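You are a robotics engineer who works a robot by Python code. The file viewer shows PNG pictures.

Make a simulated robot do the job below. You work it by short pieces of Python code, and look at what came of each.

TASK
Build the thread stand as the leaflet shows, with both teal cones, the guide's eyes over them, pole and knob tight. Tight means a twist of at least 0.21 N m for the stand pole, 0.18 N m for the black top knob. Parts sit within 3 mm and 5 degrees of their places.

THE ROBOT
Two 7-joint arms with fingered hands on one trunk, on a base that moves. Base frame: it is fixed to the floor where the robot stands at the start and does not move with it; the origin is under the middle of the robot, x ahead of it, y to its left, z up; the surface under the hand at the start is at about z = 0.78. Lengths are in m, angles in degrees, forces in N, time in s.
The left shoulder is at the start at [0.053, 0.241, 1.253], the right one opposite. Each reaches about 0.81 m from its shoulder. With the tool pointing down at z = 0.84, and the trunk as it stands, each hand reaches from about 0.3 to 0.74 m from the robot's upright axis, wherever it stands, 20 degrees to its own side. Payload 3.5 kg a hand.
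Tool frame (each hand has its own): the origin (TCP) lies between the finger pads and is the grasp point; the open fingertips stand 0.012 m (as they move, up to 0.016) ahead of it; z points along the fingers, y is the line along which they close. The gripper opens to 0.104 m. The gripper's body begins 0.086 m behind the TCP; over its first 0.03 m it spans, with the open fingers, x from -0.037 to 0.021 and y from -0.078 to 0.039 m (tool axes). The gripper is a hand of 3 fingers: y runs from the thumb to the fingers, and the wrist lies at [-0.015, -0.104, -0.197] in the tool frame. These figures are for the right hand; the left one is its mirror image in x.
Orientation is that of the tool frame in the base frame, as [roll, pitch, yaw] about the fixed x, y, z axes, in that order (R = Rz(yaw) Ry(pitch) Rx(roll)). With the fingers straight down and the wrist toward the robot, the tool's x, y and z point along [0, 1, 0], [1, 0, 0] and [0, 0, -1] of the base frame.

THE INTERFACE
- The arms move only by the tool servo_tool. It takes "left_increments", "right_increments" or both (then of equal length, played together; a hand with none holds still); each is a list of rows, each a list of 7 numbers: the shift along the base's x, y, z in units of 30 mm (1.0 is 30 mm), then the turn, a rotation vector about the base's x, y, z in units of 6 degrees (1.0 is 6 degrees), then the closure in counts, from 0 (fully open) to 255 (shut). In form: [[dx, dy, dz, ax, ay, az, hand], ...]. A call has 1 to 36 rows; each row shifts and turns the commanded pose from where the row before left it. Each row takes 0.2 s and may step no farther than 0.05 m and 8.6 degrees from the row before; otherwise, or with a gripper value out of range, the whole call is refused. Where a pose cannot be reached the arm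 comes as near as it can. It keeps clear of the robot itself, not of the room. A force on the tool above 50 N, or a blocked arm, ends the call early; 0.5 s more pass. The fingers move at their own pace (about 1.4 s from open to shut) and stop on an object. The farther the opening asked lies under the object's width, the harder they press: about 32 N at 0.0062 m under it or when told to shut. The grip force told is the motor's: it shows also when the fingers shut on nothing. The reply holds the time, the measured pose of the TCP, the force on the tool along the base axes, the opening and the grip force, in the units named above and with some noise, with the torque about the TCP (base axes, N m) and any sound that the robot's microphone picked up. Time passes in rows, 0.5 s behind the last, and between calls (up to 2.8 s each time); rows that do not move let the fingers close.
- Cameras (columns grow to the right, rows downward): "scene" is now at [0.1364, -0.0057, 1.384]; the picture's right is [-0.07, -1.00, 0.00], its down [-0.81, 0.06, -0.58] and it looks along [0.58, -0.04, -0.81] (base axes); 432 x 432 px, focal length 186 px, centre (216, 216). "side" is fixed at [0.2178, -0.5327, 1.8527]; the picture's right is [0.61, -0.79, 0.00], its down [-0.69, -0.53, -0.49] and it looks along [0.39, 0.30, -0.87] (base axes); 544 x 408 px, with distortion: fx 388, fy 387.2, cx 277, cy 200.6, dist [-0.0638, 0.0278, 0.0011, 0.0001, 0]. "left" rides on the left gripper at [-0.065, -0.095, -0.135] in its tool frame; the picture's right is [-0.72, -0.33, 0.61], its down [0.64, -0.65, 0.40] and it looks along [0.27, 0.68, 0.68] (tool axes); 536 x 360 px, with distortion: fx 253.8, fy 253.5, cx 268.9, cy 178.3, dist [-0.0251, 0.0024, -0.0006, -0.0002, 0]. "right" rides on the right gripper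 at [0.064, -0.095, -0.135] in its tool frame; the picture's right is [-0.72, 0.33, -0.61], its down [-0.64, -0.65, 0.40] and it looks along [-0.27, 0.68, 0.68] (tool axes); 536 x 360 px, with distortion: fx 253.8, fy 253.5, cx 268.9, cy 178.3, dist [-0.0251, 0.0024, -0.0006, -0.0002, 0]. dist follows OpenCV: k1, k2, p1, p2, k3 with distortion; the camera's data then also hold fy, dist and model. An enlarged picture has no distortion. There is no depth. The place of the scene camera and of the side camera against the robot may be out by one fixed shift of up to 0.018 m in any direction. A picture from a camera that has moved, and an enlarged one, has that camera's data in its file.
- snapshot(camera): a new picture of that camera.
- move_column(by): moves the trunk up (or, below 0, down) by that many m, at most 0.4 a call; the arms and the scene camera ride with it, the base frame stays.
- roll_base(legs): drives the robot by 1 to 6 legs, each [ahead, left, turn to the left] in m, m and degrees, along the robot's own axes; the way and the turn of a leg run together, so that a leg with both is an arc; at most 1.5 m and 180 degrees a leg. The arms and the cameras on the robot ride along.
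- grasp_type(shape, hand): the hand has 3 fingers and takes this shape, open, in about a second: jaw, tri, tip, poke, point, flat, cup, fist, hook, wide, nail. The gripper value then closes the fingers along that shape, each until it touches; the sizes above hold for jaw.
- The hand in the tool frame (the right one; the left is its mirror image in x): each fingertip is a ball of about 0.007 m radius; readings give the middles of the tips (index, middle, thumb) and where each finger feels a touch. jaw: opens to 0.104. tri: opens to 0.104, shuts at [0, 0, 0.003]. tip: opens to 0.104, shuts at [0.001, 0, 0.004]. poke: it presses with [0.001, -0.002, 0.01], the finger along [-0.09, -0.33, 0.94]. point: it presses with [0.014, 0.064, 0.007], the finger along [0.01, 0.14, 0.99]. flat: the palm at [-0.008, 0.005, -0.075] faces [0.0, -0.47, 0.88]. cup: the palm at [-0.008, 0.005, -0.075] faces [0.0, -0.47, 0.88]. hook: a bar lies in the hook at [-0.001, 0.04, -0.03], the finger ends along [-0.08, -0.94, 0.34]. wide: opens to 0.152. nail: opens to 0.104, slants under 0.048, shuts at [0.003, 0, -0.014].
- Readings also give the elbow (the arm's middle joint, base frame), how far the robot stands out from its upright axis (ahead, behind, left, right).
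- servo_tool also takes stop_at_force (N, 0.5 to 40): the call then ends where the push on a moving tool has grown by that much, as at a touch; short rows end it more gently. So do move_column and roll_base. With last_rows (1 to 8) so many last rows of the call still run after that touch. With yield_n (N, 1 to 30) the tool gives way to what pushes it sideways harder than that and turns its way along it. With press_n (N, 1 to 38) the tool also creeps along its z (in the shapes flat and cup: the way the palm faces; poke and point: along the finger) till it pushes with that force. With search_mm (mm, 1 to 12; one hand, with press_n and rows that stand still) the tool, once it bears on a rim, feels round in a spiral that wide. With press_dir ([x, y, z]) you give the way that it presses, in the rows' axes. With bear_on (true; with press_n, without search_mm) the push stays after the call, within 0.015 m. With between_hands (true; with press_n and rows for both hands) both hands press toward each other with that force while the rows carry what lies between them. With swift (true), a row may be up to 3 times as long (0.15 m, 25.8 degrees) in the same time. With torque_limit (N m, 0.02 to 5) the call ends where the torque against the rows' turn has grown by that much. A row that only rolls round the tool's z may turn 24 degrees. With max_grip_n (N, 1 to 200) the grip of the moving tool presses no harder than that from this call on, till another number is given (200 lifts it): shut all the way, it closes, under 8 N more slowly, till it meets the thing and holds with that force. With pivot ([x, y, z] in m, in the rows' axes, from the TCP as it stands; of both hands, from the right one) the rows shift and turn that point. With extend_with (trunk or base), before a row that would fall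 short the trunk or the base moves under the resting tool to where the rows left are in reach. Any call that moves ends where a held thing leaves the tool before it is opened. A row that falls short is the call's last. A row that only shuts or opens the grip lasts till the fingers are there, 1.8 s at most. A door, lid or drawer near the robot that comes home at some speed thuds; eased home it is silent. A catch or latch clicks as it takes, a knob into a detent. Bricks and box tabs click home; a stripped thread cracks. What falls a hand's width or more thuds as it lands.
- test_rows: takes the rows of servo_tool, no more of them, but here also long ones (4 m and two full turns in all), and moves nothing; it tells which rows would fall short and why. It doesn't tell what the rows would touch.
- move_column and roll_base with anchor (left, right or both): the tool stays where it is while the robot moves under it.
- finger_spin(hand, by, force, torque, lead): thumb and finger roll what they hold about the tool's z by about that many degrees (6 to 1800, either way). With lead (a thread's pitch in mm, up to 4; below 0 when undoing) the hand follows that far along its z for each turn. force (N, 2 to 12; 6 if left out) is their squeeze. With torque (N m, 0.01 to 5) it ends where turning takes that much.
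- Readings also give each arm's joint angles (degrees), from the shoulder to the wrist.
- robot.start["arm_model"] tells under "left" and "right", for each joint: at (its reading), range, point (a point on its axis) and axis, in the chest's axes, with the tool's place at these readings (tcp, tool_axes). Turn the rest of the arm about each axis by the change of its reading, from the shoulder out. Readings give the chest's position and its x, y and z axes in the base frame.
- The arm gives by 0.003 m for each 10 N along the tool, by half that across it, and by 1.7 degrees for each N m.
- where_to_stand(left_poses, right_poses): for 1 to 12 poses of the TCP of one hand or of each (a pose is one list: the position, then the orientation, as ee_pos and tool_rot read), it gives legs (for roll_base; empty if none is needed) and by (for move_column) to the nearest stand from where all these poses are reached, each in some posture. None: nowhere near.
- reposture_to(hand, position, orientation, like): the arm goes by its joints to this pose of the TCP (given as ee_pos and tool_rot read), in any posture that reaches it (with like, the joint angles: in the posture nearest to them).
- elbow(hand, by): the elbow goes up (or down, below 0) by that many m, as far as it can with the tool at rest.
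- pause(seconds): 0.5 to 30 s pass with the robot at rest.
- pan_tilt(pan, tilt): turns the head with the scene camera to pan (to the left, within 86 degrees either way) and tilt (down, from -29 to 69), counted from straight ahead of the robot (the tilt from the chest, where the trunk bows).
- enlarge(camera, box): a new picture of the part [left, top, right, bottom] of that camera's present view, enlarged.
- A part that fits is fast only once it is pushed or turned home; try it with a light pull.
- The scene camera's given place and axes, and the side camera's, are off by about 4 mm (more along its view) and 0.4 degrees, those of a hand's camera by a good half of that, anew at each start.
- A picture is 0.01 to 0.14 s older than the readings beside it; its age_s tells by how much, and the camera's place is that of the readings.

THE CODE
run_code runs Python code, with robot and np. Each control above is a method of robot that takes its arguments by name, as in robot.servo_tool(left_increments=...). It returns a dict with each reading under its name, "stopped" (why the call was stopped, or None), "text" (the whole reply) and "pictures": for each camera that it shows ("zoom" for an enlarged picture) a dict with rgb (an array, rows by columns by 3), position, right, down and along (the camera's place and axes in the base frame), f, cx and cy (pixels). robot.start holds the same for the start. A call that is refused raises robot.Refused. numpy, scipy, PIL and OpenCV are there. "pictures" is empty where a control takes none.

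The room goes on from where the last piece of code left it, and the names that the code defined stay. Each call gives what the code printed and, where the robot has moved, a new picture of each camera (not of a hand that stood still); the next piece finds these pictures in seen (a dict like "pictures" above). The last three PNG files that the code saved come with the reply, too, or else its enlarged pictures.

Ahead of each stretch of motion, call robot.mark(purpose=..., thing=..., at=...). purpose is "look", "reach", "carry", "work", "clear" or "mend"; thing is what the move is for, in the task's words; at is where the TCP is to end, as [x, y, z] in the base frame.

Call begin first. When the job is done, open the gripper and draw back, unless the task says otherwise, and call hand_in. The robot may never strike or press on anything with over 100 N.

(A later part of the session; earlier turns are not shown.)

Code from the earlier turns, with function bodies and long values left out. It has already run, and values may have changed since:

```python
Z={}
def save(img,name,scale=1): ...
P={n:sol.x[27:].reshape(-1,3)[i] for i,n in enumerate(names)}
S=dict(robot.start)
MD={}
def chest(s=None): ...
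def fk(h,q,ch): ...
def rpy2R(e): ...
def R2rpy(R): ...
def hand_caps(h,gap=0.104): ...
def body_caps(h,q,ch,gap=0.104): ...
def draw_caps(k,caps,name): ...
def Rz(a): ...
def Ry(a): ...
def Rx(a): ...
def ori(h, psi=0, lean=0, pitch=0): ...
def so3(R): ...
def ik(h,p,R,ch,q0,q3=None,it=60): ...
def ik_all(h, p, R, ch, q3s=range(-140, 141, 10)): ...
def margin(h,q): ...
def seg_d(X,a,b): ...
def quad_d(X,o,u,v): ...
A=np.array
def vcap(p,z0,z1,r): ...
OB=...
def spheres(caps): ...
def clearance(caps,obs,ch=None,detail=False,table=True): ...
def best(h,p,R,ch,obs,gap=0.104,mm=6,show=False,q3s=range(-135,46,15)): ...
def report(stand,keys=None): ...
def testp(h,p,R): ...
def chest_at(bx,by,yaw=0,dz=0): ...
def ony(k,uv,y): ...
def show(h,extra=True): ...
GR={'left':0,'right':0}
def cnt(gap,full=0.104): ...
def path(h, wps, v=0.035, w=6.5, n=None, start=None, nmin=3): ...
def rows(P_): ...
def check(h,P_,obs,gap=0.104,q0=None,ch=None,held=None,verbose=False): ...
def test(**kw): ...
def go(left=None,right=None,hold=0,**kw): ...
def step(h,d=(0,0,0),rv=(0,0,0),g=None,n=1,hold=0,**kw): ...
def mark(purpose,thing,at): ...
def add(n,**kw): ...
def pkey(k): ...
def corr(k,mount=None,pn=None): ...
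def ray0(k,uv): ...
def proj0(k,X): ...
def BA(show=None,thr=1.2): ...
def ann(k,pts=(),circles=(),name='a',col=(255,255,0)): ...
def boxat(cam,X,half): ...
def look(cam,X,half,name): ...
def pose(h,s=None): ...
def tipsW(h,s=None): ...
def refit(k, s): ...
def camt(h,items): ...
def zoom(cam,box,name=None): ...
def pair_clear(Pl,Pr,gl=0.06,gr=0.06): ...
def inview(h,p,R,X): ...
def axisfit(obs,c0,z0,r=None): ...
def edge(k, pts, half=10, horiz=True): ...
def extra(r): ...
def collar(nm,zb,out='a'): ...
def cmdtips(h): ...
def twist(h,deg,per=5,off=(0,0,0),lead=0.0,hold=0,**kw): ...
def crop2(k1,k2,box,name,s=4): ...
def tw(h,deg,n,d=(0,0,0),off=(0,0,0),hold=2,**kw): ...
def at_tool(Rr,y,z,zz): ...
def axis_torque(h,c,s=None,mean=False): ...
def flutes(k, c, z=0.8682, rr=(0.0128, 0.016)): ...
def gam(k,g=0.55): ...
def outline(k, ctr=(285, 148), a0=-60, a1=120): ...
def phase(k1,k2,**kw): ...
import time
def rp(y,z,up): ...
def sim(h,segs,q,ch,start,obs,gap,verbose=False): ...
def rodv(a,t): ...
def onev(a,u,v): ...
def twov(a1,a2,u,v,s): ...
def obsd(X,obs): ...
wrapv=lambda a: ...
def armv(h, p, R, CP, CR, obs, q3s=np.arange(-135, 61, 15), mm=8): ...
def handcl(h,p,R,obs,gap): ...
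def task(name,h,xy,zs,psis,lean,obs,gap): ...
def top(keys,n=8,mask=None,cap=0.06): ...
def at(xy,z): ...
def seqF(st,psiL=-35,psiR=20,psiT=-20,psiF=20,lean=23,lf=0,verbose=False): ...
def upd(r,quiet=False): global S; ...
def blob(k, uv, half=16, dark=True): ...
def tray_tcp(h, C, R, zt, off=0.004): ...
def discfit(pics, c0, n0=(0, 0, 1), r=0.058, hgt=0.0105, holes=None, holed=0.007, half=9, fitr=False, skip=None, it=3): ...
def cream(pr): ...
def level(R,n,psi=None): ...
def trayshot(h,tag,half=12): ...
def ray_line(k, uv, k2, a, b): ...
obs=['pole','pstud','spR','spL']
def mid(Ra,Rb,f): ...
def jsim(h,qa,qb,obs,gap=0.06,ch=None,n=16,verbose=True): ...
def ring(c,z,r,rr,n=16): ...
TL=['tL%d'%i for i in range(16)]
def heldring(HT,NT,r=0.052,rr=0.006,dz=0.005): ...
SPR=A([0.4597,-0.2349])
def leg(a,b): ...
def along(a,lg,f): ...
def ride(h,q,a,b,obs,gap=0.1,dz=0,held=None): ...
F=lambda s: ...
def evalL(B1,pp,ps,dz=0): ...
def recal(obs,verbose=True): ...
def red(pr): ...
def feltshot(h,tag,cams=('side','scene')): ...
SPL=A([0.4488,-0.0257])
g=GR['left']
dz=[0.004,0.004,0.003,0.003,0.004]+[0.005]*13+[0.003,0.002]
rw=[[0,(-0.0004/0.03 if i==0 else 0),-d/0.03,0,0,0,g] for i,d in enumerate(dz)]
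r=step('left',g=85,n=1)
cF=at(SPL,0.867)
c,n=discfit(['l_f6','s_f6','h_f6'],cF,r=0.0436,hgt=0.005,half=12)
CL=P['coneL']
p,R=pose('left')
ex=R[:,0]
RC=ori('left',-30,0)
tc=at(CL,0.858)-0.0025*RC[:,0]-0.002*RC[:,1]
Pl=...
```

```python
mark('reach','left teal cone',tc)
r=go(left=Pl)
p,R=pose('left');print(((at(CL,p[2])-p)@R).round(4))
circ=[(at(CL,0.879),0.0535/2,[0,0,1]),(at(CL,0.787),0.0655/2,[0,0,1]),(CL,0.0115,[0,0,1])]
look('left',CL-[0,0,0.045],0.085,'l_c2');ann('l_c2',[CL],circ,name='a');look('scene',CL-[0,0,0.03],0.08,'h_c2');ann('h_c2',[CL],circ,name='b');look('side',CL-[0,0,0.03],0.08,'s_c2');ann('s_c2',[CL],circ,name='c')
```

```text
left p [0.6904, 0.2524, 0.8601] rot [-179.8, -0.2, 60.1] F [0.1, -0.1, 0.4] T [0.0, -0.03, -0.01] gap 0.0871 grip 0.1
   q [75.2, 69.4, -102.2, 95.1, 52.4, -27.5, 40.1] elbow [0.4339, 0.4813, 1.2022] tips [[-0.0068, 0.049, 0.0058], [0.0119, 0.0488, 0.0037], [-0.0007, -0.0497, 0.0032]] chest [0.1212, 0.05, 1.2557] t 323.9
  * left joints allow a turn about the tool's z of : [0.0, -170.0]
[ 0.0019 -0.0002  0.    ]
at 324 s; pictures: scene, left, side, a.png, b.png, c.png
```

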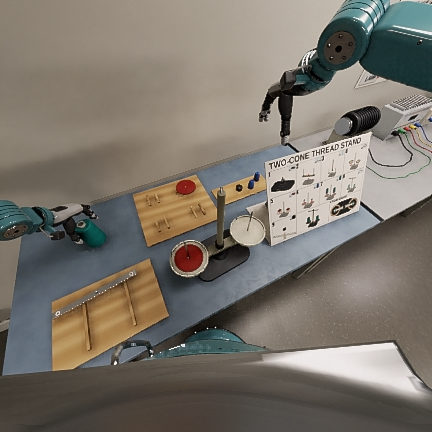

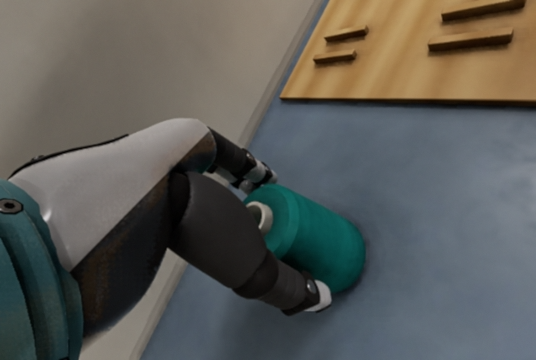

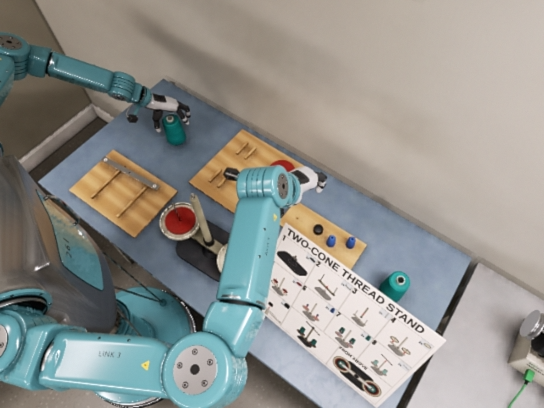

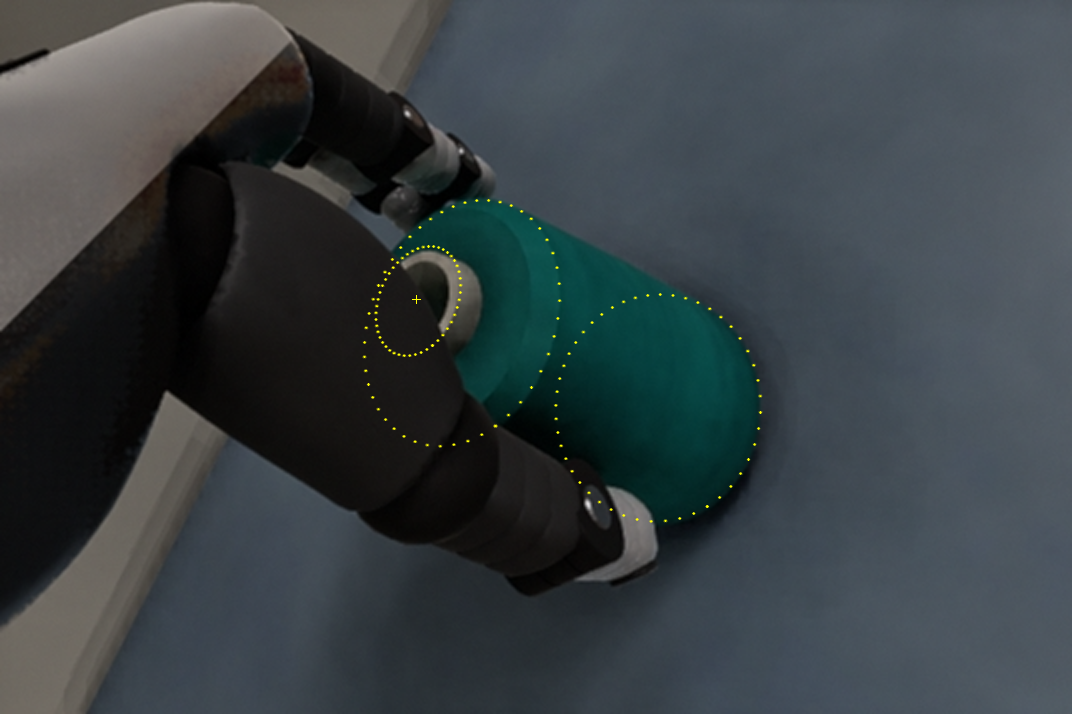

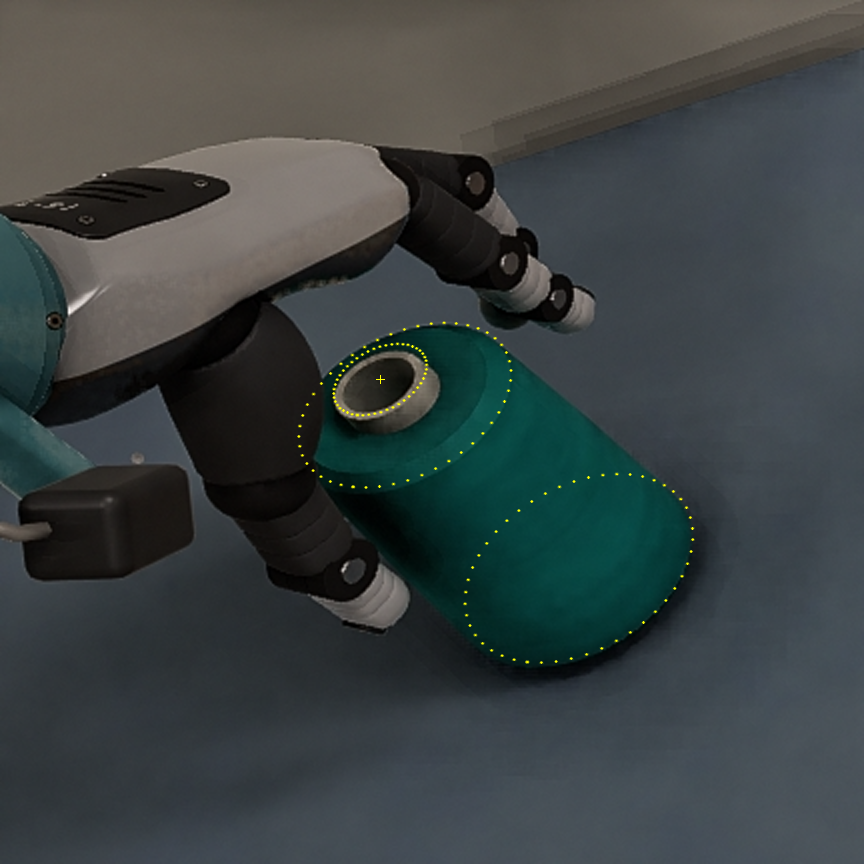

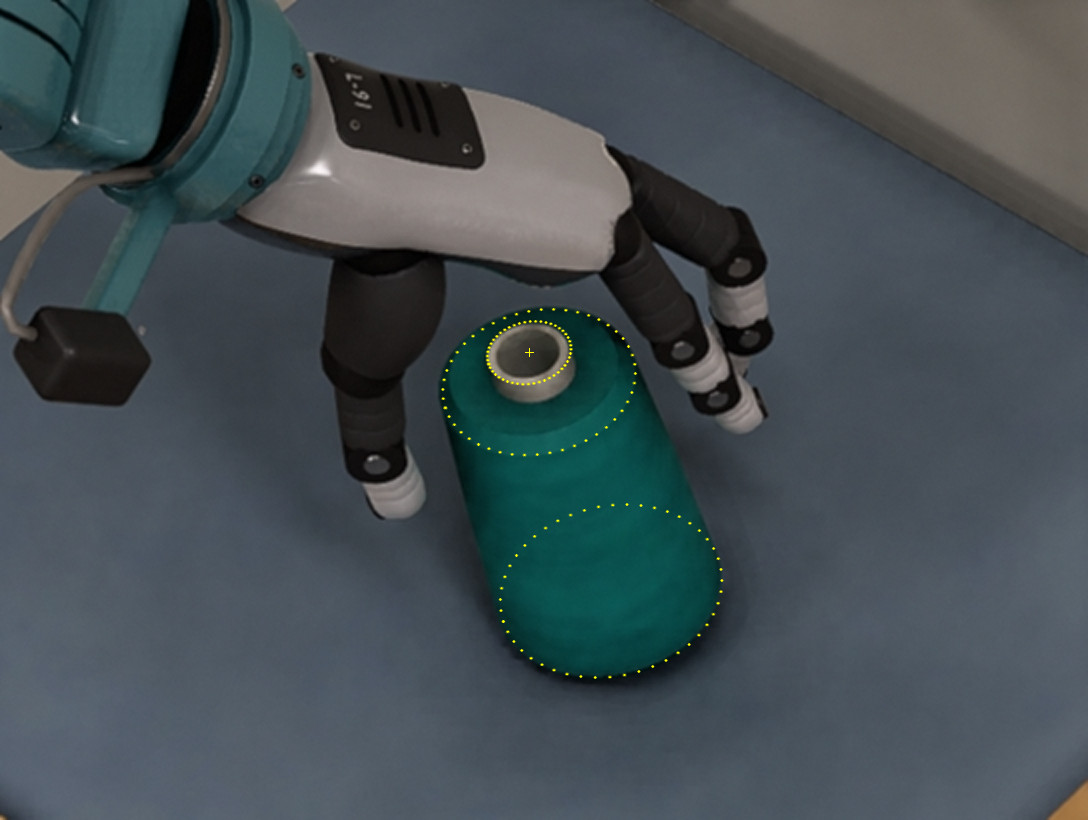

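```python
r=step('left',g=190,n=1,max_grip_n=18)
p,R=pose('left');CONE={'left':((at(CL,0.781)-p)@R,R[2].copy())}
ok=S['left_touch'] is not None and all(t is not None for t in S['left_touch']) and 0.048<S['left_finger_gap']<0.062
def coneshot(h,tag,cams=('side','scene')):
    p,R=pose(h);b=p+R@CONE[h][0];n=R@CONE[h][1];ks=[h[0]+'_'+tag]+[{'side':'s_','scene':'h_'}[x]+tag for x in cams]
    look(h,b+0.065*n,0.085,ks[0])
    for x,k in zip(cams,ks[1:]): look(x,b+0.06*n,0.085,k)
    for k,nm in zip(ks,'abc'): ann(k,[b+0.1095*n],[(b+0.098*n,0.0535/2,n),(b+0.006*n,0.0655/2,n),(b+0.1095*n,0.0115,n)],name=nm)
    return ks,b,n
if ok:
    mark('carry','left teal cone',at(SPL,0.945))
    r=go(left=path('left',[(p+[0,0,0.02],None,None),(p+[-0.015,-0.015,0.12],None,None)],v=0.025))
    ks,b,n=coneshot('left','c3')
```

```text
left p [0.6907, 0.2523, 0.8605] rot [-179.8, -0.2, 60.1] F [0.0, -0.1, -0.6] T [0.07, -0.01, 0.01] gap 0.0618 grip 18.3
   q [75.2, 69.4, -102.2, 95.1, 52.4, -27.6, 40.1] elbow [0.4338, 0.4806, 1.203] tips [[-0.0052, 0.0367, 0.0078], [0.0112, 0.0335, 0.0039], [-0.0006, -0.0321, 0.0023]] chest [0.1213, 0.05, 1.2557] t 325.5
  * left_mean force : [-0.27, -0.11, -0.22]
  * left_touch : [[-0.0066, 0.0279, -0.0139], [0.0109, 0.0272, 0.0042], [-0.0007, -0.0271, 0.0033]]
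  * right_mean force : [0.07, -0.02, -0.09]
  * left joints allow a turn about the tool's z of : [0.0, -170.0]
left p [0.6752, 0.2385, 0.9783] rot [-179.8, -0.1, 60.3] F [0.4, -0.1, -1.6] T [-0.01, -0.04, 0.0] gap 0.0615 grip 17.7
   q [86.4, 77.4, -94.7, 110.5, 62.9, -45.9, 34.5] elbow [0.4103, 0.5044, 1.2348] tips [[-0.0052, 0.0367, 0.0078], [0.0112, 0.0335, 0.0039], [-0.0006, -0.0321, 0.0023]] chest [0.1213, 0.0501, 1.2557] t 327.3
  * left_touch : [[-0.0045, 0.0283, -0.0128], [0.0112, 0.029, 0.0041], [-0.0007, -0.0267, 0.0031]]
  * left joints allow a turn about the tool's z of : [180.0, -150.0]
at 327 s; pictures: scene, left, side, a.png, b.png, c.png
```

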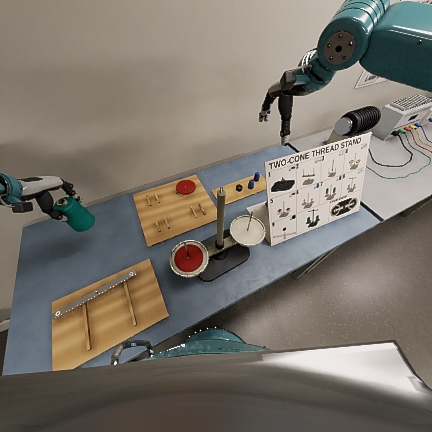

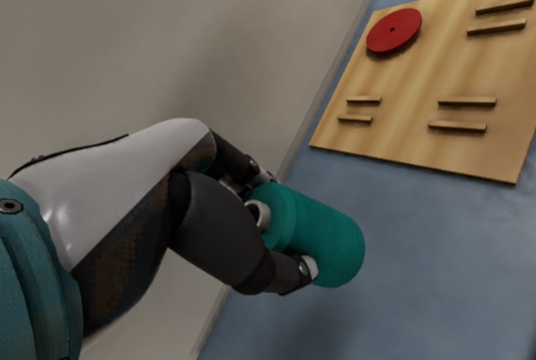

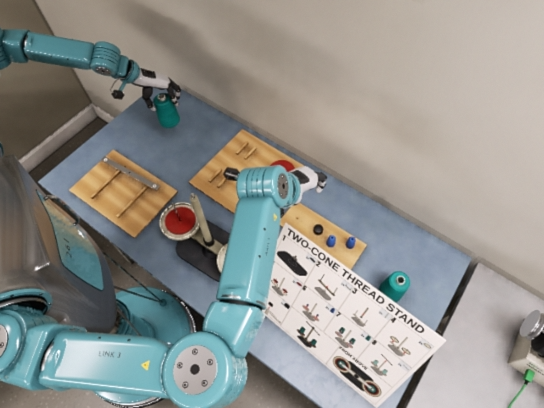

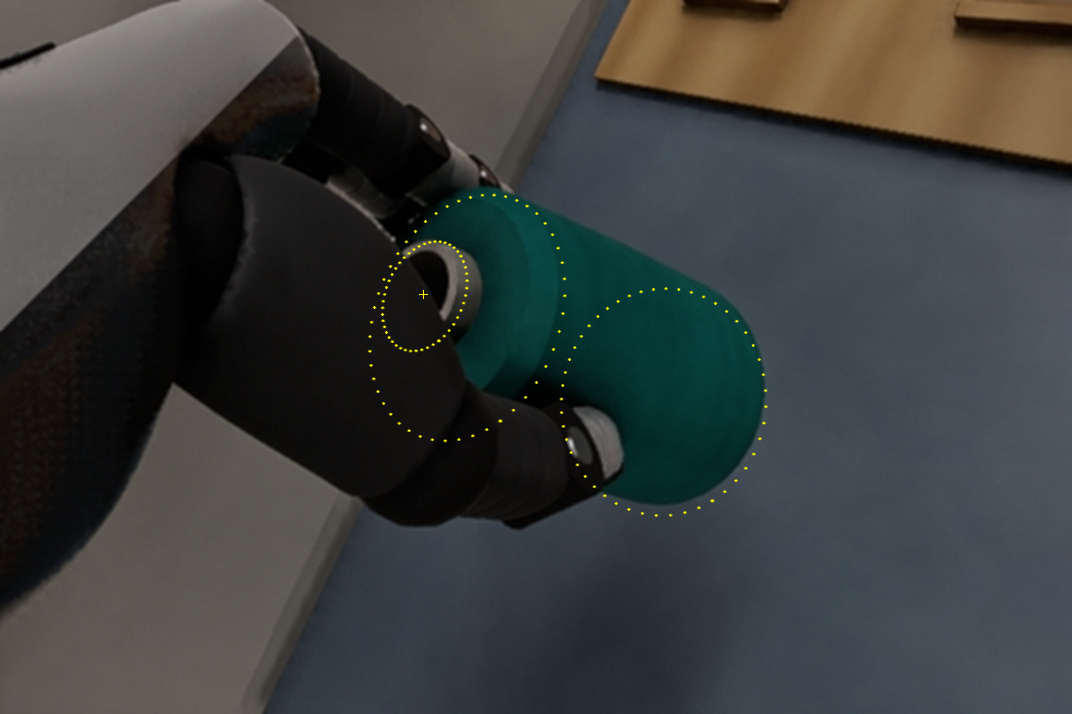

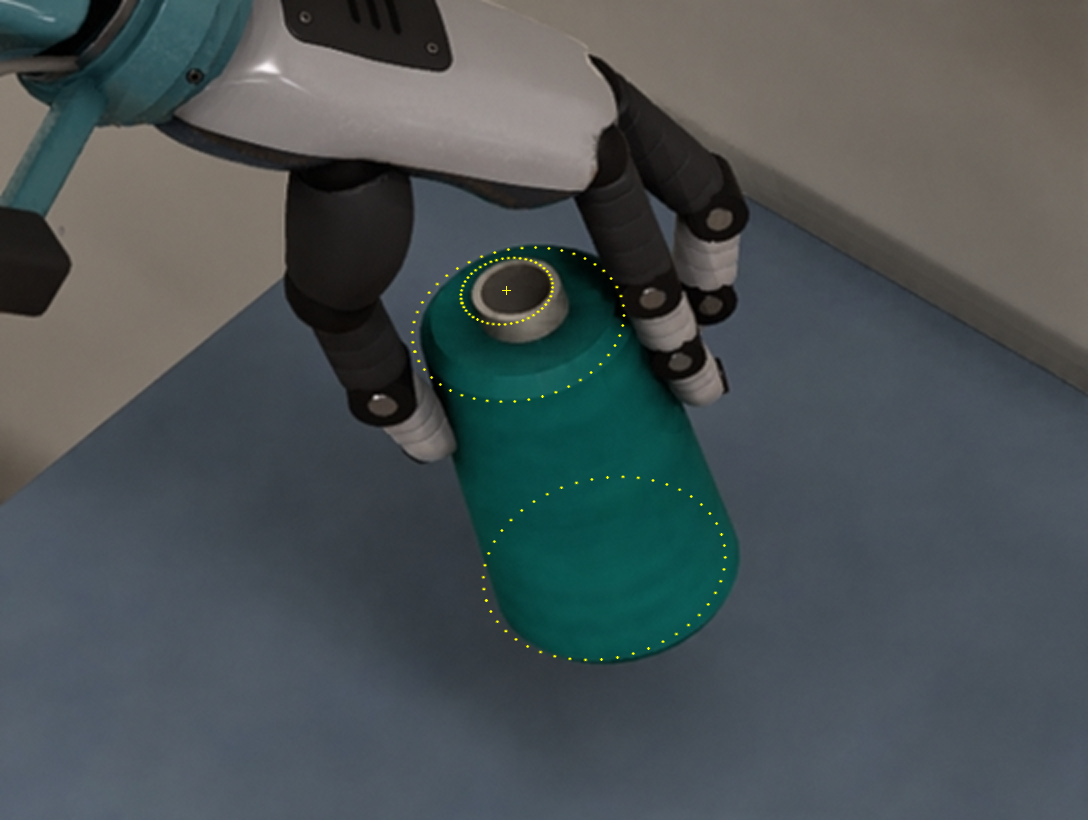

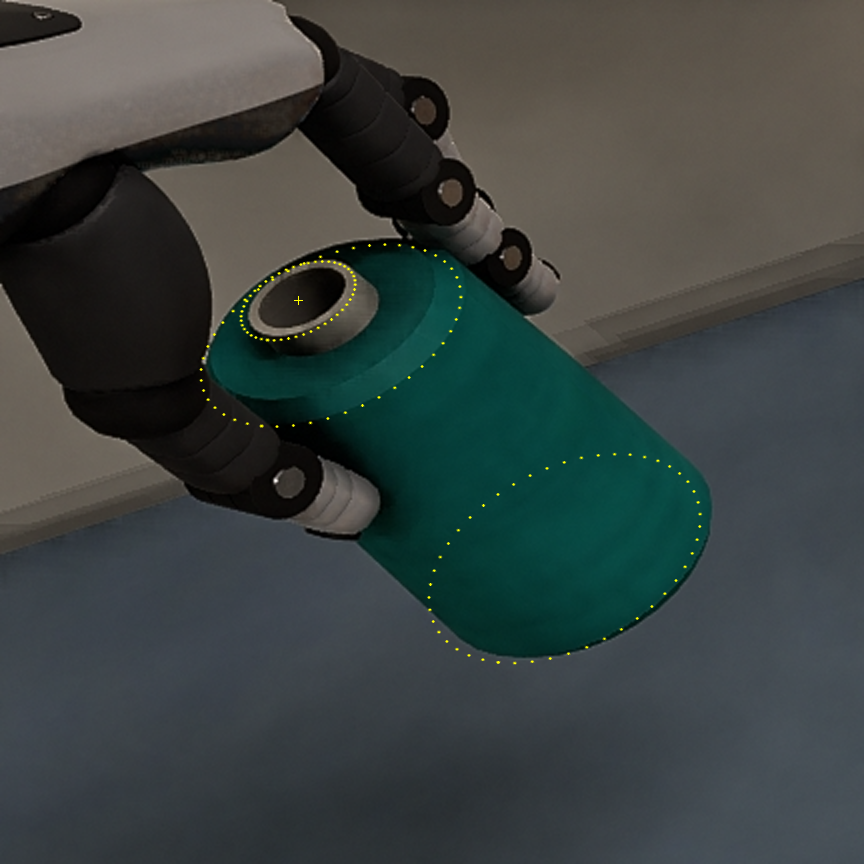

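```python
CRc=A([0.6646,-0.61]);OB['coneR']=vcap(CRc,0.81,0.864,0.029)
def sim2(h,segs,q,ch,start,verbose=False):
    cur=start;out=[]
    for name,wps,obs_,gap,held in segs:
        P_=path(h,[(a,b,0) for a,b in wps],start=cur,v=0.045,w=9);w=[];mq=(99,0);fails=0;q6=-999
        for i,(p,R,g) in enumerate(P_[1:]):
            q,ok=ik(h,p,R,ch,q,it=25);fails+=not ok;caps=body_caps(h,q,ch,gap)
            if held: caps=caps+[('held',R@A(a)+p,R@A(b)+p,r) for a,b,r in held]
            cl=clearance(caps,obs_,ch,table=False);w.append(cl+(i,));r_=MD[h]['rng'];m=np.minimum(q-r_[:,0],r_[:,1]-q);m[3]=min(m[3],q[3]-18);mq=min(mq,(round(m.min()),int(m.argmin())+1));q6=max(q6,q[5])
            if verbose: print('    ',i,p.round(3),ok,cl,q.round(0))
        c=min(w);out.append(f"{name}:{c[0]*1000:.0f}({c[1]}/{c[2]}@{c[3]}) m{mq[0]}j{mq[1]}"+(f" FAIL{fails}" if fails else '')+(f" q6={q6:.0f}" if q6>-15 else '')+f" q3={q[2]:.0f}")
        cur=(P_[-1][0],P_[-1][1])
    return out,q,cur
O=lambda s:ori('right',s,0);PO=['pole','pstud']
def seqP(B2,dz=0,pk=105,pR=0,pL=15,pf=45,verbose=False,only=None):
    ch=chest_at(*B2,dz);q=A(S['right_joint angles']);p0,R0_,_,_=fk('right',q,ch);fR=P['feltR'];hp=[([0,0,0],[0,0,0.02],0.014)];hc=[([0,0,0],[0,0,0.05],0.033)]
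    pm=(pk+pR)/2
    segs=[('felt',[(at(fR,0.88),O(pf)),(at(fR,0.802),None)],PO,0.1,None),
     ('felt>R',[(at(fR,0.85),None),(at((0.66,-0.19),0.98),O(pf*0.7)),(at((0.55,-0.222),1.0),O(pR+10)),(at(SPR,0.985),O(pR)),(at(SPR,0.894),None)],PO,0.1,None),
     ('>plug1',[(at(SPR,1.0),None),(at((0.56,-0.23),1.05),O(pR+25*np.sign(pk))),(at((0.66,-0.30),1.04),O(pm)),(at(P['plug1'],0.97),O(pk)),(at(P['plug1'],0.815),None)],PO,0.05,None),
     ('plug>L',[(at(P['plug1'],0.95),None),(at((0.66,-0.27),1.04),O(pm+10)),(at((0.57,-0.08),1.05),O(pL+15)),(at((0.49,-0.03),1.04),O(pL)),(at(SPL,1.005),O(pL)),(at(SPL,0.897),None)],PO,0.03,hp),
     ('>plug2',[(at(SPL,1.0),None),(at((0.49,-0.03),1.04),O(pL)),(at((0.57,-0.08),1.05),O(pL+15)),(at((0.68,-0.3),1.04),O(pm+10)),(at(P['plug2'],0.97),O(pk)),(at(P['plug2'],0.815),None)],PO,0.05,None),
     ('plug>R',[(at(P['plug2'],0.95),None),(at((0.66,-0.30),1.04),O(pm)),(at((0.56,-0.23),1.05),O(pR+25*np.sign(pk))),(at(SPR,1.005),O(pR)),(at(SPR,0.897),None)],PO,0.03,hp),
     ('>cone',[(at(SPR,1.0),None),(at((0.53,-0.27),1.1),O(pR+25*np.sign(pk))),(at((0.64,-0.45),1.1),O(pm+10)),(at(CRc,1.0),O(pk)),(at(CRc,0.86),None)],PO,0.08,None),
     ('cone>R',[(at(CRc,1.0),None),(at((0.64,-0.45),1.12),O(pm+10)),(at((0.58,-0.28),1.14),O(pR+35*np.sign(pk))),(at((0.5,-0.24),1.1),O(pR+10*np.sign(pk))),(at(SPR,1.06),O(pR)),(at(SPR,0.945),None)],PO,0.06,hc),
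     ('>knob',[(at(SPR,1.02),None),(at((0.56,-0.23),1.05),O(pR+25*np.sign(pk))),(at((0.66,-0.29),1.04),O(pm)),(at(P['knob'],0.97),O(pk)),(at(P['knob'],0.80),None)],PO,0.05,None)]
    if only: segs=segs[:only]
    out,q,cur=sim2('right',segs,q,ch,(p0,R0_),verbose);print(B2,dz,pk,pR,pL);print('   '+'\n   '.join(out))
t0=time.time()
seqP((0.115,-0.285,32));seqP((0.115,-0.285,32),pk=-95,pR=-15,pL=0);print(time.time()-t0)
```

```text
(0.115, -0.285, 32) 0 105 0 15
   felt:14(leafB/elbow@9) m13j4 q3=-94
   felt>R:25(pstud/cam@8) m0j4 q3=-118
   >plug1:34(self/wrist@2) m0j4 FAIL3 q3=-109
   plug>L:-5(pstud/fore@20) m18j2 q3=-117
   >plug2:5(pstud/fore@0) m9j5 q3=-116
   plug>R:33(self/wrist@16) m0j4 FAIL3 q3=-127
   >cone:34(self/wrist@2) m0j3 FAIL5 q3=-147
   cone>R:31(leafB/held@11) m0j3 FAIL5 q3=-126
   >knob:35(self/wrist@0) m0j4 FAIL3 q3=-117
(0.115, -0.285, 32) 0 -95 -15 0
   felt:14(leafB/elbow@9) m13j4 q3=-94
   felt>R:4(pstud/cam@10) m0j6 q3=-119
   >plug1:39(pstud/cam@4) m0j6 q3=-111
   plug>L:-6(pstud/fore@22) m3j7 q3=-114
   >plug2:4(pstud/fore@0) m6j6 q3=-112
   plug>R:37(pstud/cam@12) m0j6 q3=-121
   >cone:39(leafB/mid2@4) m0j6 FAIL4 q3=-137
   cone>R:31(leafB/held@12) m0j6 FAIL5 q3=-126
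   >knob:42(pole/cam@0) m1j7 q3=-126
1.5962271690368652
at 327 s; pictures: none, as the robot has not moved
```

```python
def seqQ(B2,dz=0,pk=105,pR=5,pL=10,q3=-100,verbose=False,pr=True):
    ch=chest_at(*B2,dz);hp=[([0,0,0],[0,0,0.02],0.014)];hc=[([0,0,0],[0,0,0.05],0.033)];pm=(pk+pR)/2;sg=np.sign(pk)
    p0,R0_=at(SPR,0.985),O(pR);qs=[q for q in ik_all('right',p0,R0_,ch,[q3]) if q[5]<0 and q[1]<120]
    if not qs: return -9,None
    segs=[('felt>R',[(at(SPR,0.894),None)],PO,0.1,None),
     ('>plug1',[(at(SPR,1.0),None),(at((0.56,-0.23),1.04),O(pR+25*sg)),(at((0.66,-0.30),1.03),O(pm)),(at(P['plug1'],0.97),O(pk)),(at(P['plug1'],0.815),None)],PO,0.05,None),
     ('plug>L',[(at(P['plug1'],0.95),None),(at((0.66,-0.27),1.04),O(pm+10)),(at((0.57,-0.08),1.06),O(pL+15)),(at((0.49,-0.03),1.05),O(pL)),(at(SPL,1.005),O(pL)),(at(SPL,0.897),None)],PO,0.03,hp),
     ('>plug2',[(at(SPL,1.0),None),(at((0.49,-0.03),1.05),O(pL)),(at((0.57,-0.08),1.06),O(pL+15)),(at((0.68,-0.3),1.04),O(pm+10)),(at(P['plug2'],0.97),O(pk)),(at(P['plug2'],0.815),None)],PO,0.05,None),
     ('plug>R',[(at(P['plug2'],0.95),None),(at((0.66,-0.30),1.03),O(pm)),(at((0.56,-0.23),1.04),O(pR+25*sg)),(at(SPR,1.005),O(pR)),(at(SPR,0.897),None)],PO,0.03,hp),
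     ('>cone',[(at(SPR,1.0),None),(at((0.55,-0.24),1.06),O(pR+25*sg)),(at((0.66,-0.36),1.06),O(pm)),(at(CRc,1.0),O(pk)),(at(CRc,0.86),None)],PO,0.08,None),
     ('cone>R',[(at(CRc,0.98),None),(at((0.67,-0.36),1.06),O(pm)),(at((0.60,-0.24),1.08),O(pR+30*sg)),(at((0.51,-0.23),1.08),O(pR+10*sg)),(at(SPR,1.06),O(pR)),(at(SPR,0.945),None)],PO,0.06,hc),
     ('>knob',[(at(SPR,1.02),None),(at((0.56,-0.23),1.04),O(pR+25*sg)),(at((0.66,-0.29),1.03),O(pm)),(at(P['knob'],0.97),O(pk)),(at(P['knob'],0.80),None)],PO,0.05,None)]
    out,q,cur=sim2('right',segs,qs[0],ch,(p0,R0_),verbose)
    import re
    cl=min(int(re.search(r':(-?\d+)\(',s).group(1)) for s in out);mg=min(int(re.search(r' m(-?\d+)j',s).group(1)) for s in out);fl=sum('FAIL' in s for s in out)
    if pr: print(B2,dz,pk,pR,pL,q3);print('   '+'\n   '.join(out))
    return min(cl,50)+min(mg,8)*2-30*fl,out
rng_=np.random.default_rng(0);CAND=[];t0=time.time()
while time.time()-t0<80:
    c=((round(rng_.uniform(0.06,0.125),3),round(rng_.uniform(-0.43,-0.30),3),int(rng_.uniform(30,58))),round(rng_.uniform(0,0.14),2),int(rng_.choice([95,105,115,-95])),int(rng_.choice([-5,5,15,25])),int(rng_.choice([-15,0,15])),int(rng_.choice([-120,-100,-80,-60])))
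    s,out=seqQ(*c,pr=False);CAND.append((s,c))
CAND.sort(key=lambda t:-t[0]);print(len(CAND))
for s,c in CAND[:10]: print(s,c)
seqQ(*CAND[0][1]);
```

```text
94
23 ((0.084, -0.376, 45), 0.02, -95, 5, -15, -120)
15 ((0.113, -0.357, 38), 0.06, 105, 25, 15, -80)
-9 ((0.101, -0.395, 31), 0.0, 95, 25, 0, -60)
-9 ((0.116, -0.426, 50), 0.02, 95, 25, -15, -80)
-9 ((0.092, -0.314, 56), 0.05, 115, 15, -15, -100)
-9 ((0.099, -0.386, 40), 0.12, 105, -5, 15, -80)
-9 ((0.065, -0.322, 52), 0.03, -95, 25, -15, -120)
-9 ((0.073, -0.308, 40), 0.01, 115, 15, 15, -60)
-9 ((0.089, -0.306, 43), 0.06, -95, 15, 0, -60)
-9 ((0.122, -0.37, 51), 0.07, 105, 15, -15, -60)
(0.084, -0.376, 45) 0.02 -95 5 -15 -120
   felt>R:53(leafF/backM@4) m11j4 q3=-128
   >plug1:41(pstud/cam@4) m1j7 q3=-120
   plug>L:23(pstud/fore@22) m1j7 q3=-118
   >plug2:30(pstud/fore@0) m9j7 q3=-122
   plug>R:39(pstud/cam@12) m9j7 q3=-129
   >cone:50(leafB/mid2@4) m0j6 q3=-146
   cone>R:44(leafF/held@19) m2j3 q3=-130
   >knob:39(pstud/cam@4) m5j7 q3=-125
at 327 s; pictures: none, as the robot has not moved
```

```python
for B2,dz in (((0.10,-0.38,50),0.10),((0.115,-0.38,42),0.08)):
    ch=chest_at(*B2,dz);print(B2,dz,'shoulder',fk('right',A(S['right_joint angles']),ch)[2][1].round(3))
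    for nm,pp,ps in (('spR',at(SPR,0.985),10),('spL',at(SPL,0.897),5),('plug1',at(P['plug1'],0.815),100),('knob',at(P['knob'],0.80),100),('cone',at(CRc,0.86),100)):
        print('  ',nm,[(int(q[2]),int(clearance(body_caps('right',q,ch,0.05),PO,ch,table=False)[0]*1000),int(margin('right',q)),fk('right',q,ch)[2][3][2].round(2)) for q in ik_all('right',pp,O(ps),ch,range(-140,41,20)) if q[5]<0 and q[1]<125])
    for q3 in(-130,-110): seqQ(B2,dz,100,10,5,q3)
```

```text
(0.1, -0.38, 50) 0.1 shoulder [ 0.3   -0.514  1.353]
   spR [(-140, 68, 7, np.float64(1.38)), (-120, 68, 15, np.float64(1.3)), (-100, 68, 5, np.float64(1.23)), (-40, 68, 0, np.float64(1.07)), (-20, -31, 14, np.float64(1.06))]
   spL [(-140, 45, 7, np.float64(1.28)), (-120, 26, 17, np.float64(1.25)), (-100, 17, 21, np.float64(1.21)), (-80, 21, 21, np.float64(1.17)), (-60, 34, 17, np.float64(1.14)), (-40, 50, 10, np.float64(1.12))]
   plug1 [(-140, 47, 7, np.float64(1.25)), (-80, 47, 14, np.float64(1.22)), (-60, 47, 30, np.float64(1.2)), (-40, 39, 46, np.float64(1.18)), (-20, 12, 53, np.float64(1.15)), (0, -18, 50, np.float64(1.13)), (20, -42, 40, np.float64(1.1)), (40, -43, 30, np.float64(1.09))]
   knob [(-140, 54, 7, np.float64(1.22)), (-80, 54, 18, np.float64(1.19)), (-60, 43, 36, np.float64(1.17)), (-40, 23, 39, np.float64(1.16)), (-20, 1, 39, np.float64(1.14)), (0, -20, 39, np.float64(1.12)), (20, -36, 39, np.float64(1.11)), (40, -42, 37, np.float64(1.11))]
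   cone [(-140, 40, 7, np.float64(1.29)), (-120, 40, 0, np.float64(1.29)), (-20, 40, 7, np.float64(1.26)), (0, 40, 28, np.float64(1.24)), (20, 37, 41, np.float64(1.19)), (40, 3, 29, np.float64(1.14))]
(0.1, -0.38, 50) 0.1 100 10 5 -130
   felt>R:55(leafF/backM@4) m12j3 q3=-135
   >plug1:47(leafB/th2@6) m0j3 q3=-96
   plug>L:18(pstud/fore@19) m2j5 q3=-104
   >plug2:21(pstud/fore@0) m0j5 q3=-88
   plug>R:52(leafB/elbow@17) m2j5 q3=-96
   >cone:25(leafB/th2@6) m0j3 FAIL3 q3=-33
   cone>R:33(leafB/th2@11) m0j1 FAIL12 q6=115 q3=80
   >knob:37(self/wrist@1) m0j1 FAIL18 q6=115 q3=42
(0.1, -0.38, 50) 0.1 100 10 5 -110
   felt>R:55(leafF/backM@4) m11j6 q3=-116
   >plug1:47(leafB/th2@6) m0j5 q3=-96
   plug>L:18(pstud/fore@19) m2j5 q3=-104
   >plug2:21(pstud/fore@0) m0j5 q3=-88
   plug>R:52(leafB/elbow@17) m2j5 q3=-96
   >cone:25(leafB/th2@6) m0j3 FAIL3 q3=-33
   cone>R:33(leafB/th2@11) m0j1 FAIL12 q6=115 q3=80
   >knob:37(self/wrist@1) m0j1 FAIL18 q6=115 q3=42
(0.115, -0.38, 42) 0.08 shoulder [ 0.298 -0.538  1.333]
   spR [(-140, 68, 7, np.float64(1.4)), (-120, 68, 17, np.float64(1.3)), (-100, 68, 4, np.float64(1.22)), (-40, 29, 2, np.float64(1.04))]
   spL [(-120, 28, 6, np.float64(1.23)), (-100, 22, 10, np.float64(1.19)), (-80, 27, 10, np.float64(1.16)), (-60, 41, 6, np.float64(1.13))]
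   plug1 [(-140, 47, 0, np.float64(1.25)), (-100, 47, 12, np.float64(1.21)), (-80, 47, 30, np.float64(1.19)), (-60, 42, 46, np.float64(1.17)), (-40, 17, 58, np.float64(1.15)), (-20, -13, 54, np.float64(1.12)), (0, -43, 44, np.float64(1.09)), (20, -52, 33, np.float64(1.07)), (40, -47, 24, np.float64(1.07))]
   knob [(-140, 54, 3, np.float64(1.22)), (-100, 54, 12, np.float64(1.19)), (-80, 49, 32, np.float64(1.17)), (-60, 28, 44, np.float64(1.15)), (-40, 4, 44, np.float64(1.13)), (-20, -20, 44, np.float64(1.11)), (0, -38, 44, np.float64(1.1)), (20, -50, 38, np.float64(1.09)), (40, -55, 32, np.float64(1.09))]
   cone [(-80, 40, 0, np.float64(1.27)), (-60, 40, 6, np.float64(1.27)), (-40, 40, 14, np.float64(1.26)), (-20, 40, 26, np.float64(1.24)), (0, 40, 45, np.float64(1.2)), (20, 10, 37, np.float64(1.15)), (40, -26, 19, np.float64(1.1))]
(0.115, -0.38, 42) 0.08 100 10 5 -130
   felt>R:55(leafF/backM@4) m10j3 q3=-137
   >plug1:47(leafB/cam@18) m0j3 q3=-112
   plug>L:31(pstud/fore@19) m0j3 q3=-124
   >plug2:36(pstud/fore@0) m0j3 q3=-105
   plug>R:55(leafB/th2@10) m2j5 q3=-121
   >cone:25(leafB/th2@6) m0j3 FAIL2 q3=-91
   cone>R:40(leafB/upper@13) m0j5 FAIL4 q3=-106
   >knob:48(leafB/th2@5) m4j6 q3=-93
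(0.115, -0.38, 42) 0.08 100 10 5 -110
   felt>R:55(leafF/backM@4) m11j6 q3=-117
   >plug1:47(leafB/cam@18) m6j5 q3=-107
   plug>L:31(pstud/fore@19) m0j3 q3=-124
   >plug2:36(pstud/fore@0) m0j3 q3=-105
   plug>R:55(leafB/th2@10) m2j5 q3=-121
   >cone:25(leafB/th2@6) m0j3 FAIL2 q3=-91
   cone>R:40(leafB/upper@13) m0j5 FAIL4 q3=-106
   >knob:48(leafB/th2@5) m4j6 q3=-93
at 327 s; pictures: none, as the robot has not moved
```

```python
import re
def segsQ(pk,pR,pL,pc,pn):
    hp=[([0,0,0],[0,0,0.02],0.014)];hc=[([0,0,0],[0,0,0.05],0.033)];pm=(pk+pR)/2
    return [('felt>R',[(at(SPR,0.894),None)],PO,0.1,None),
     ('>plug1',[(at(SPR,1.0),None),(at((0.55,-0.25),1.07),O(pR-15)),(at((0.66,-0.32),1.05),O(pm)),(at(P['plug1'],0.97),O(pk)),(at(P['plug1'],0.815),None)],PO,0.05,None),
     ('plug>L',[(at(P['plug1'],0.95),None),(at((0.66,-0.27),1.05),O(pm-10)),(at((0.57,-0.09),1.07),O(pL-15)),(at((0.49,-0.035),1.06),O(pL)),(at(SPL,1.005),O(pL)),(at(SPL,0.90),None)],PO,0.03,hp),
     ('>plug2',[(at(SPL,1.0),None),(at((0.49,-0.035),1.06),O(pL)),(at((0.57,-0.09),1.07),O(pL-15)),(at((0.68,-0.3),1.04),O(pm-10)),(at(P['plug2'],0.97),O(pk)),(at(P['plug2'],0.815),None)],PO,0.05,None),
     ('plug>R',[(at(P['plug2'],0.95),None),(at((0.66,-0.32),1.05),O(pm)),(at((0.55,-0.25),1.08),O(pR-15)),(at(SPR,1.005),O(pR)),(at(SPR,0.897),None)],PO,0.03,hp),
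     ('>cone',[(at(SPR,1.0),None),(at((0.55,-0.25),1.07),O(pR-15)),(at((0.66,-0.36),1.05),O(pm)),(at(CRc,0.97),O(pc)),(at(CRc,0.86),None)],PO,0.08,None),
     ('cone>R',[(at(CRc,0.96),None),(at((0.67,-0.36),1.03),O(pm-10)),(at((0.60,-0.24),1.07),O(pR-20)),(at((0.51,-0.23),1.07),O(pR-5)),(at(SPR,1.055),O(pR)),(at(SPR,0.945),None)],PO,0.06,hc),
     ('>knob',[(at(SPR,1.02),None),(at((0.55,-0.25),1.07),O(pR-15)),(at((0.66,-0.30),1.04),O(pm)),(at(P['knob'],0.97),O(pn)),(at(P['knob'],0.80),None)],PO,0.05,None)]
def seqQ(B2,dz,pk,pR,pL,pc,pn,q3,verbose=False,pr=True):
    ch=chest_at(*B2,dz);p0,R0_=at(SPR,0.985),O(pR);qs=[q for q in ik_all('right',p0,R0_,ch,[q3,q3+10,q3-10]) if q[5]<0 and q[1]<120]
    if not qs: return -99,None
    out,q,cur=sim2('right',segsQ(pk,pR,pL,pc,pn),qs[0],ch,(p0,R0_),verbose)
    cl=[int(re.search(r':(-?\d+)\(',s).group(1)) for s in out];mg=[int(re.search(r' m(-?\d+)j',s).group(1)) for s in out];fl=sum('FAIL' in s for s in out)
    if pr: print(B2,dz,pk,pR,pL,pc,pn,q3);print('   '+'\n   '.join(out))
    return min(min(cl),42)+0.3*np.mean(np.minimum(cl,45))+1.0*np.mean(np.minimum(mg,8))-25*fl,out
lo=A([0.06,-0.43,15,-0.04,-110,-15,-30,-115,-110,-140]);hi=A([0.125,-0.26,50,0.12,-70,30,20,-70,-70,-90])
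def ev(x,pr=False): return seqQ((round(x[0],3),round(x[1],3),round(x[2])),round(x[3],2),*[int(round(v)) for v in x[4:]],pr=pr)[0]
CAND=[(ev(x),x) for x in [A([0.084,-0.376,45,0.02,-95,5,-15,-95,-95,-120]),A([0.11,-0.34,30,0.02,-95,5,0,-95,-90,-125]),A([0.125,-0.33,22,0.0,-95,10,10,-95,-85,-120])]]
def search(T):
    t0=time.time()
    while time.time()-t0<T:
        CAND.sort(key=lambda t:-t[0]);b=CAND[int(rng_.integers(min(4,len(CAND))))][1]
        x=np.clip(b+(hi-lo)*rng_.normal(0,0.16,10)*(rng_.random(10)<0.5),lo,hi);CAND.append((ev(x),x))
    CAND.sort(key=lambda t:-t[0]);print(len(CAND))
    for s,x in CAND[:6]: print(round(s,1),x.round(3))
search(100);ev(CAND[0][1],True)
```

```text
106
55.0 [   0.086   -0.359   41.597    0.02   -99.489   10.736  -15.     -81.17   -86.608 -133.489]
51.2 [   0.072   -0.399   41.597   -0.028  -85.85    18.741  -15.     -81.17   -85.046 -120.707]
49.1 [   0.084   -0.376   41.597    0.02   -95.      11.084  -15.     -81.17   -86.608 -120.707]
48.9 [   0.082   -0.376   41.597    0.02   -97.499    7.139  -17.796  -94.567  -86.608 -122.78 ]
48.8 [   0.082   -0.376   41.597    0.02   -95.       7.139  -15.     -81.17   -86.608 -124.924]
48.0 [   0.086   -0.376   41.597    0.02   -99.489    4.506  -15.     -81.17   -86.608 -120.707]
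(np.float64(0.086), np.float64(-0.359), 42) 0.02 -99 11 -15 -81 -87 -133
   felt>R:55(leafF/backM@4) m7j3 q3=-140
   >plug1:50(leafB/th2@7) m2j7 q3=-138
   plug>L:43(pstud/fore@20) m2j7 q3=-131
   >plug2:52(pstud/fore@0) m4j3 q3=-139
   plug>R:48(leafB/held@13) m3j3 q3=-141
   >cone:39(leafB/wrist@19) m0j3 q3=-147
   cone>R:42(leafB/wrist@0) m1j3 q3=-132
   >knob:40(leafB/fore@18) m6j4 q3=-128
at 327 s; pictures: none, as the robot has not moved
```

```python
fR=P['feltR']
def feltsegs(pf,pR): return [('felt',[(at(fR,0.88),O(pf)),(at(fR,0.802),None)],PO,0.1,None),('felt>',[(at(fR,0.85),None),(at((0.66,-0.19),0.99),O(pf)),(at((0.55,-0.228),1.03),O(pR+15)),(at(SPR,0.985),O(pR))],PO,0.1,None)]
def feltQ(B,dz,pf,pR,q3,n=2):
    ch=chest_at(*B,dz);p0=A([0.715,-0.15,1.05]);qs=[q for q in ik_all('right',p0,O(45),ch,[q3]) if q[5]<0 and q[1]<120]
    if not qs: return 'none'
    return sim2('right',feltsegs(pf,pR)[:n],qs[0],ch,(p0,O(45)))[0]
for B,dz in (((0.086,-0.36,42),-0.05),((0.086,-0.37,42),-0.09),((0.11,-0.37,42),-0.04),((0.12,-0.37,42),0.0),((0.12,-0.35,42),0.0),((0.12,-0.38,50),0.0)):
    print(B,dz,feltQ(B,dz,40,10,-130));print('      rest',round(seqQ(B,dz,-95,11,-15,-81,-87,-133,pr=False)[0]))
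for B in ((0.12,-0.17,25),(0.11,-0.12,20),(0.11,-0.2,30),(0.10,-0.25,38)):
    for pf in (0,20,40): print(B,pf,feltQ(B,0,pf,10,-96,1))
```

```text
(0.086, -0.36, 42) -0.05 ['felt:23(wall/mid1@4) m17j3 q3=-126', 'felt>:23(wall/mid1@0) m1j4 q3=-127']
      rest -9
(0.086, -0.37, 42) -0.09 ['felt:23(wall/mid1@4) m15j3 q3=-132', 'felt>:23(wall/mid1@0) m2j4 q3=-127']
      rest -42
(0.11, -0.37, 42) -0.04 ['felt:23(wall/mid1@4) m16j3 q3=-130', 'felt>:23(wall/mid1@0) m3j4 q3=-123']
      rest -53
(0.12, -0.37, 42) 0.0 ['felt:23(wall/mid1@4) m15j4 q3=-123', 'felt>:23(wall/mid1@0) m5j4 q3=-124']
      rest -22
(0.12, -0.35, 42) 0.0 ['felt:23(wall/mid1@4) m16j3 q3=-128', 'felt>:23(wall/mid1@0) m1j4 q3=-122']
      rest -49
(0.12, -0.38, 50) 0.0 ['felt:23(wall/mid1@4) m16j3 q3=-130', 'felt>:23(wall/mid1@0) m0j4 FAIL1 q3=-120']
      rest -125
(0.12, -0.17, 25) 0 ['felt:18(wall/idx1@5) m35j4 q3=-102']
(0.12, -0.17, 25) 20 ['felt:17(wall/mid1@4) m37j4 q3=-101']
(0.12, -0.17, 25) 40 ['felt:23(leafB/elbow@7) m32j4 q3=-100']
(0.11, -0.12, 20) 0 ['felt:17(leafB/elbow@8) m30j4 q3=-102']
(0.11, -0.12, 20) 20 ['felt:11(leafB/elbow@7) m31j4 q3=-102']
(0.11, -0.12, 20) 40 ['felt:3(leafB/elbow@7) m22j4 q3=-94']
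(0.11, -0.2, 30) 0 ['felt:18(wall/idx1@5) m34j4 q3=-102']
(0.11, -0.2, 30) 20 ['felt:17(wall/mid1@4) m37j4 q3=-101']
(0.11, -0.2, 30) 40 ['felt:23(wall/mid1@4) m32j4 q3=-100']
(0.1, -0.25, 38) 0 ['felt:18(wall/idx1@5) m33j4 q3=-101']
(0.1, -0.25, 38) 20 ['felt:17(wall/mid1@4) m37j4 q3=-101']
(0.1, -0.25, 38) 40 ['felt:23(wall/mid1@4) m33j4 q3=-101']
at 327 s; pictures: none, as the robot has not moved
```

```python
def ik(h,p,R,ch,q0,q3=None,it=60):
    q=np.array(q0,float);m=MD[h];lo_,hi_=m['rng'][:,0]+1,m['rng'][:,1]-1
    for i in range(it):
        pp,RR,pts,axs=fk(h,q,ch) if not(q3 is not None and i==0) else fk(h,np.r_[q[:2],q3,q[3:]],ch)
        if q3 is not None: q[2]=q3
        e=np.r_[p-pp,0.25*so3(R@RR.T)]
        if np.linalg.norm(e)<3e-4: return q,True
        J=np.vstack([np.cross(axs,pp-pts).T,0.25*axs.T])
        if q3 is not None: J[:,2]=0
        for k in range(3):
            dq=np.degrees(J.T@np.linalg.solve(J@J.T+1e-4*np.eye(6),e))
            sat=((q<=lo_+1e-6)&(dq<0))|((q>=hi_-1e-6)&(dq>0))
            if not sat.any(): break
            J[:,sat]=0
        mx=np.abs(dq).max()
        if mx>20:dq*=20/mx
        q=np.clip(q+dq,lo_,hi_)
    return q,False
def seqQ(B2,dz,pk,pR,pL,pc,pn,q3,verbose=False,pr=True,pf=42):
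    ch=chest_at(*B2,dz);p0=A([0.715,-0.15,1.05]);qs=[q for q in ik_all('right',p0,O(45),ch,[q3,q3+10,q3-10]) if q[5]<0 and q[1]<120]
    if not qs: return -99,None
    out,q,cur=sim2('right',feltsegs(pf,pR)+segsQ(pk,pR,pL,pc,pn),qs[0],ch,(p0,O(45)),verbose)
    cl=[int(re.search(r':(-?\d+)\(',s).group(1))+(20 if '(wall' in s else 0) for s in out];mg=[int(re.search(r' m(-?\d+)j',s).group(1)) for s in out];fl=sum('FAIL' in s for s in out)
    if pr: print(B2,dz,pk,pR,pL,pc,pn,q3);print('   '+'\n   '.join(out))
    return min(min(cl),42)+0.3*np.mean(np.minimum(cl,45))+1.0*np.mean(np.minimum(mg,8))-25*fl,out
lo=A([0.06,-0.43,20,-0.08,-110,-15,-30,-115,-110,-145]);hi=A([0.125,-0.28,50,0.02,-70,30,20,-70,-70,-100])
CAND=[(ev(x),x) for x in [A([0.086,-0.36,42,-0.04,-95,11,-15,-81,-87,-135]),A([0.12,-0.37,42,0.0,-95,11,-15,-81,-87,-135]),A([0.12,-0.34,34,0.0,-95,5,-5,-81,-87,-135]),A([0.1,-0.38,42,-0.04,-90,15,-15,-81,-87,-135])]]
search(110);ev(CAND[0][1],True)
```

```text
69
46.8 [   0.086   -0.36    42.366   -0.04   -95.      11.     -15.     -81.     -87.    -119.85 ]
46.6 [   0.086   -0.36    42.      -0.04   -95.      11.     -15.     -81.     -87.    -135.   ]
37.2 [   0.12    -0.341   35.541   -0.016  -78.457    5.      12.311  -75.556  -81.394 -130.899]
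36.7 [   0.12    -0.341   35.541    0.     -78.448    5.      12.311  -79.62   -81.394 -130.899]
34.0 [   0.103   -0.356   42.827    0.01   -88.441   -8.184  -16.829  -70.     -88.372 -136.812]
32.9 [   0.088   -0.38    42.      -0.053  -90.      15.     -15.     -70.     -83.204 -141.917]
(np.float64(0.086), np.float64(-0.36), 42) -0.04 -95 11 -15 -81 -87 -120
   felt:24(wall/mid1@4) m18j4 q3=-115
   felt>:24(wall/mid1@0) m2j4 q3=-120
   felt>R:55(leafF/backM@4) m2j4 q3=-131
   >plug1:50(leafB/th2@7) m1j7 q3=-141
   plug>L:34(pstud/fore@20) m1j7 q3=-127
   >plug2:44(pstud/fore@0) m3j3 q3=-143
   plug>R:49(leafB/held@13) m2j3 q3=-137
   >cone:32(leafB/fore@19) m1j3 q3=-59
   cone>R:41(leafB/fore@0) m1j4 q3=-128
   >knob:53(leafB/fore@18) m1j4 q3=-133
at 327 s; pictures: none, as the robot has not moved
```

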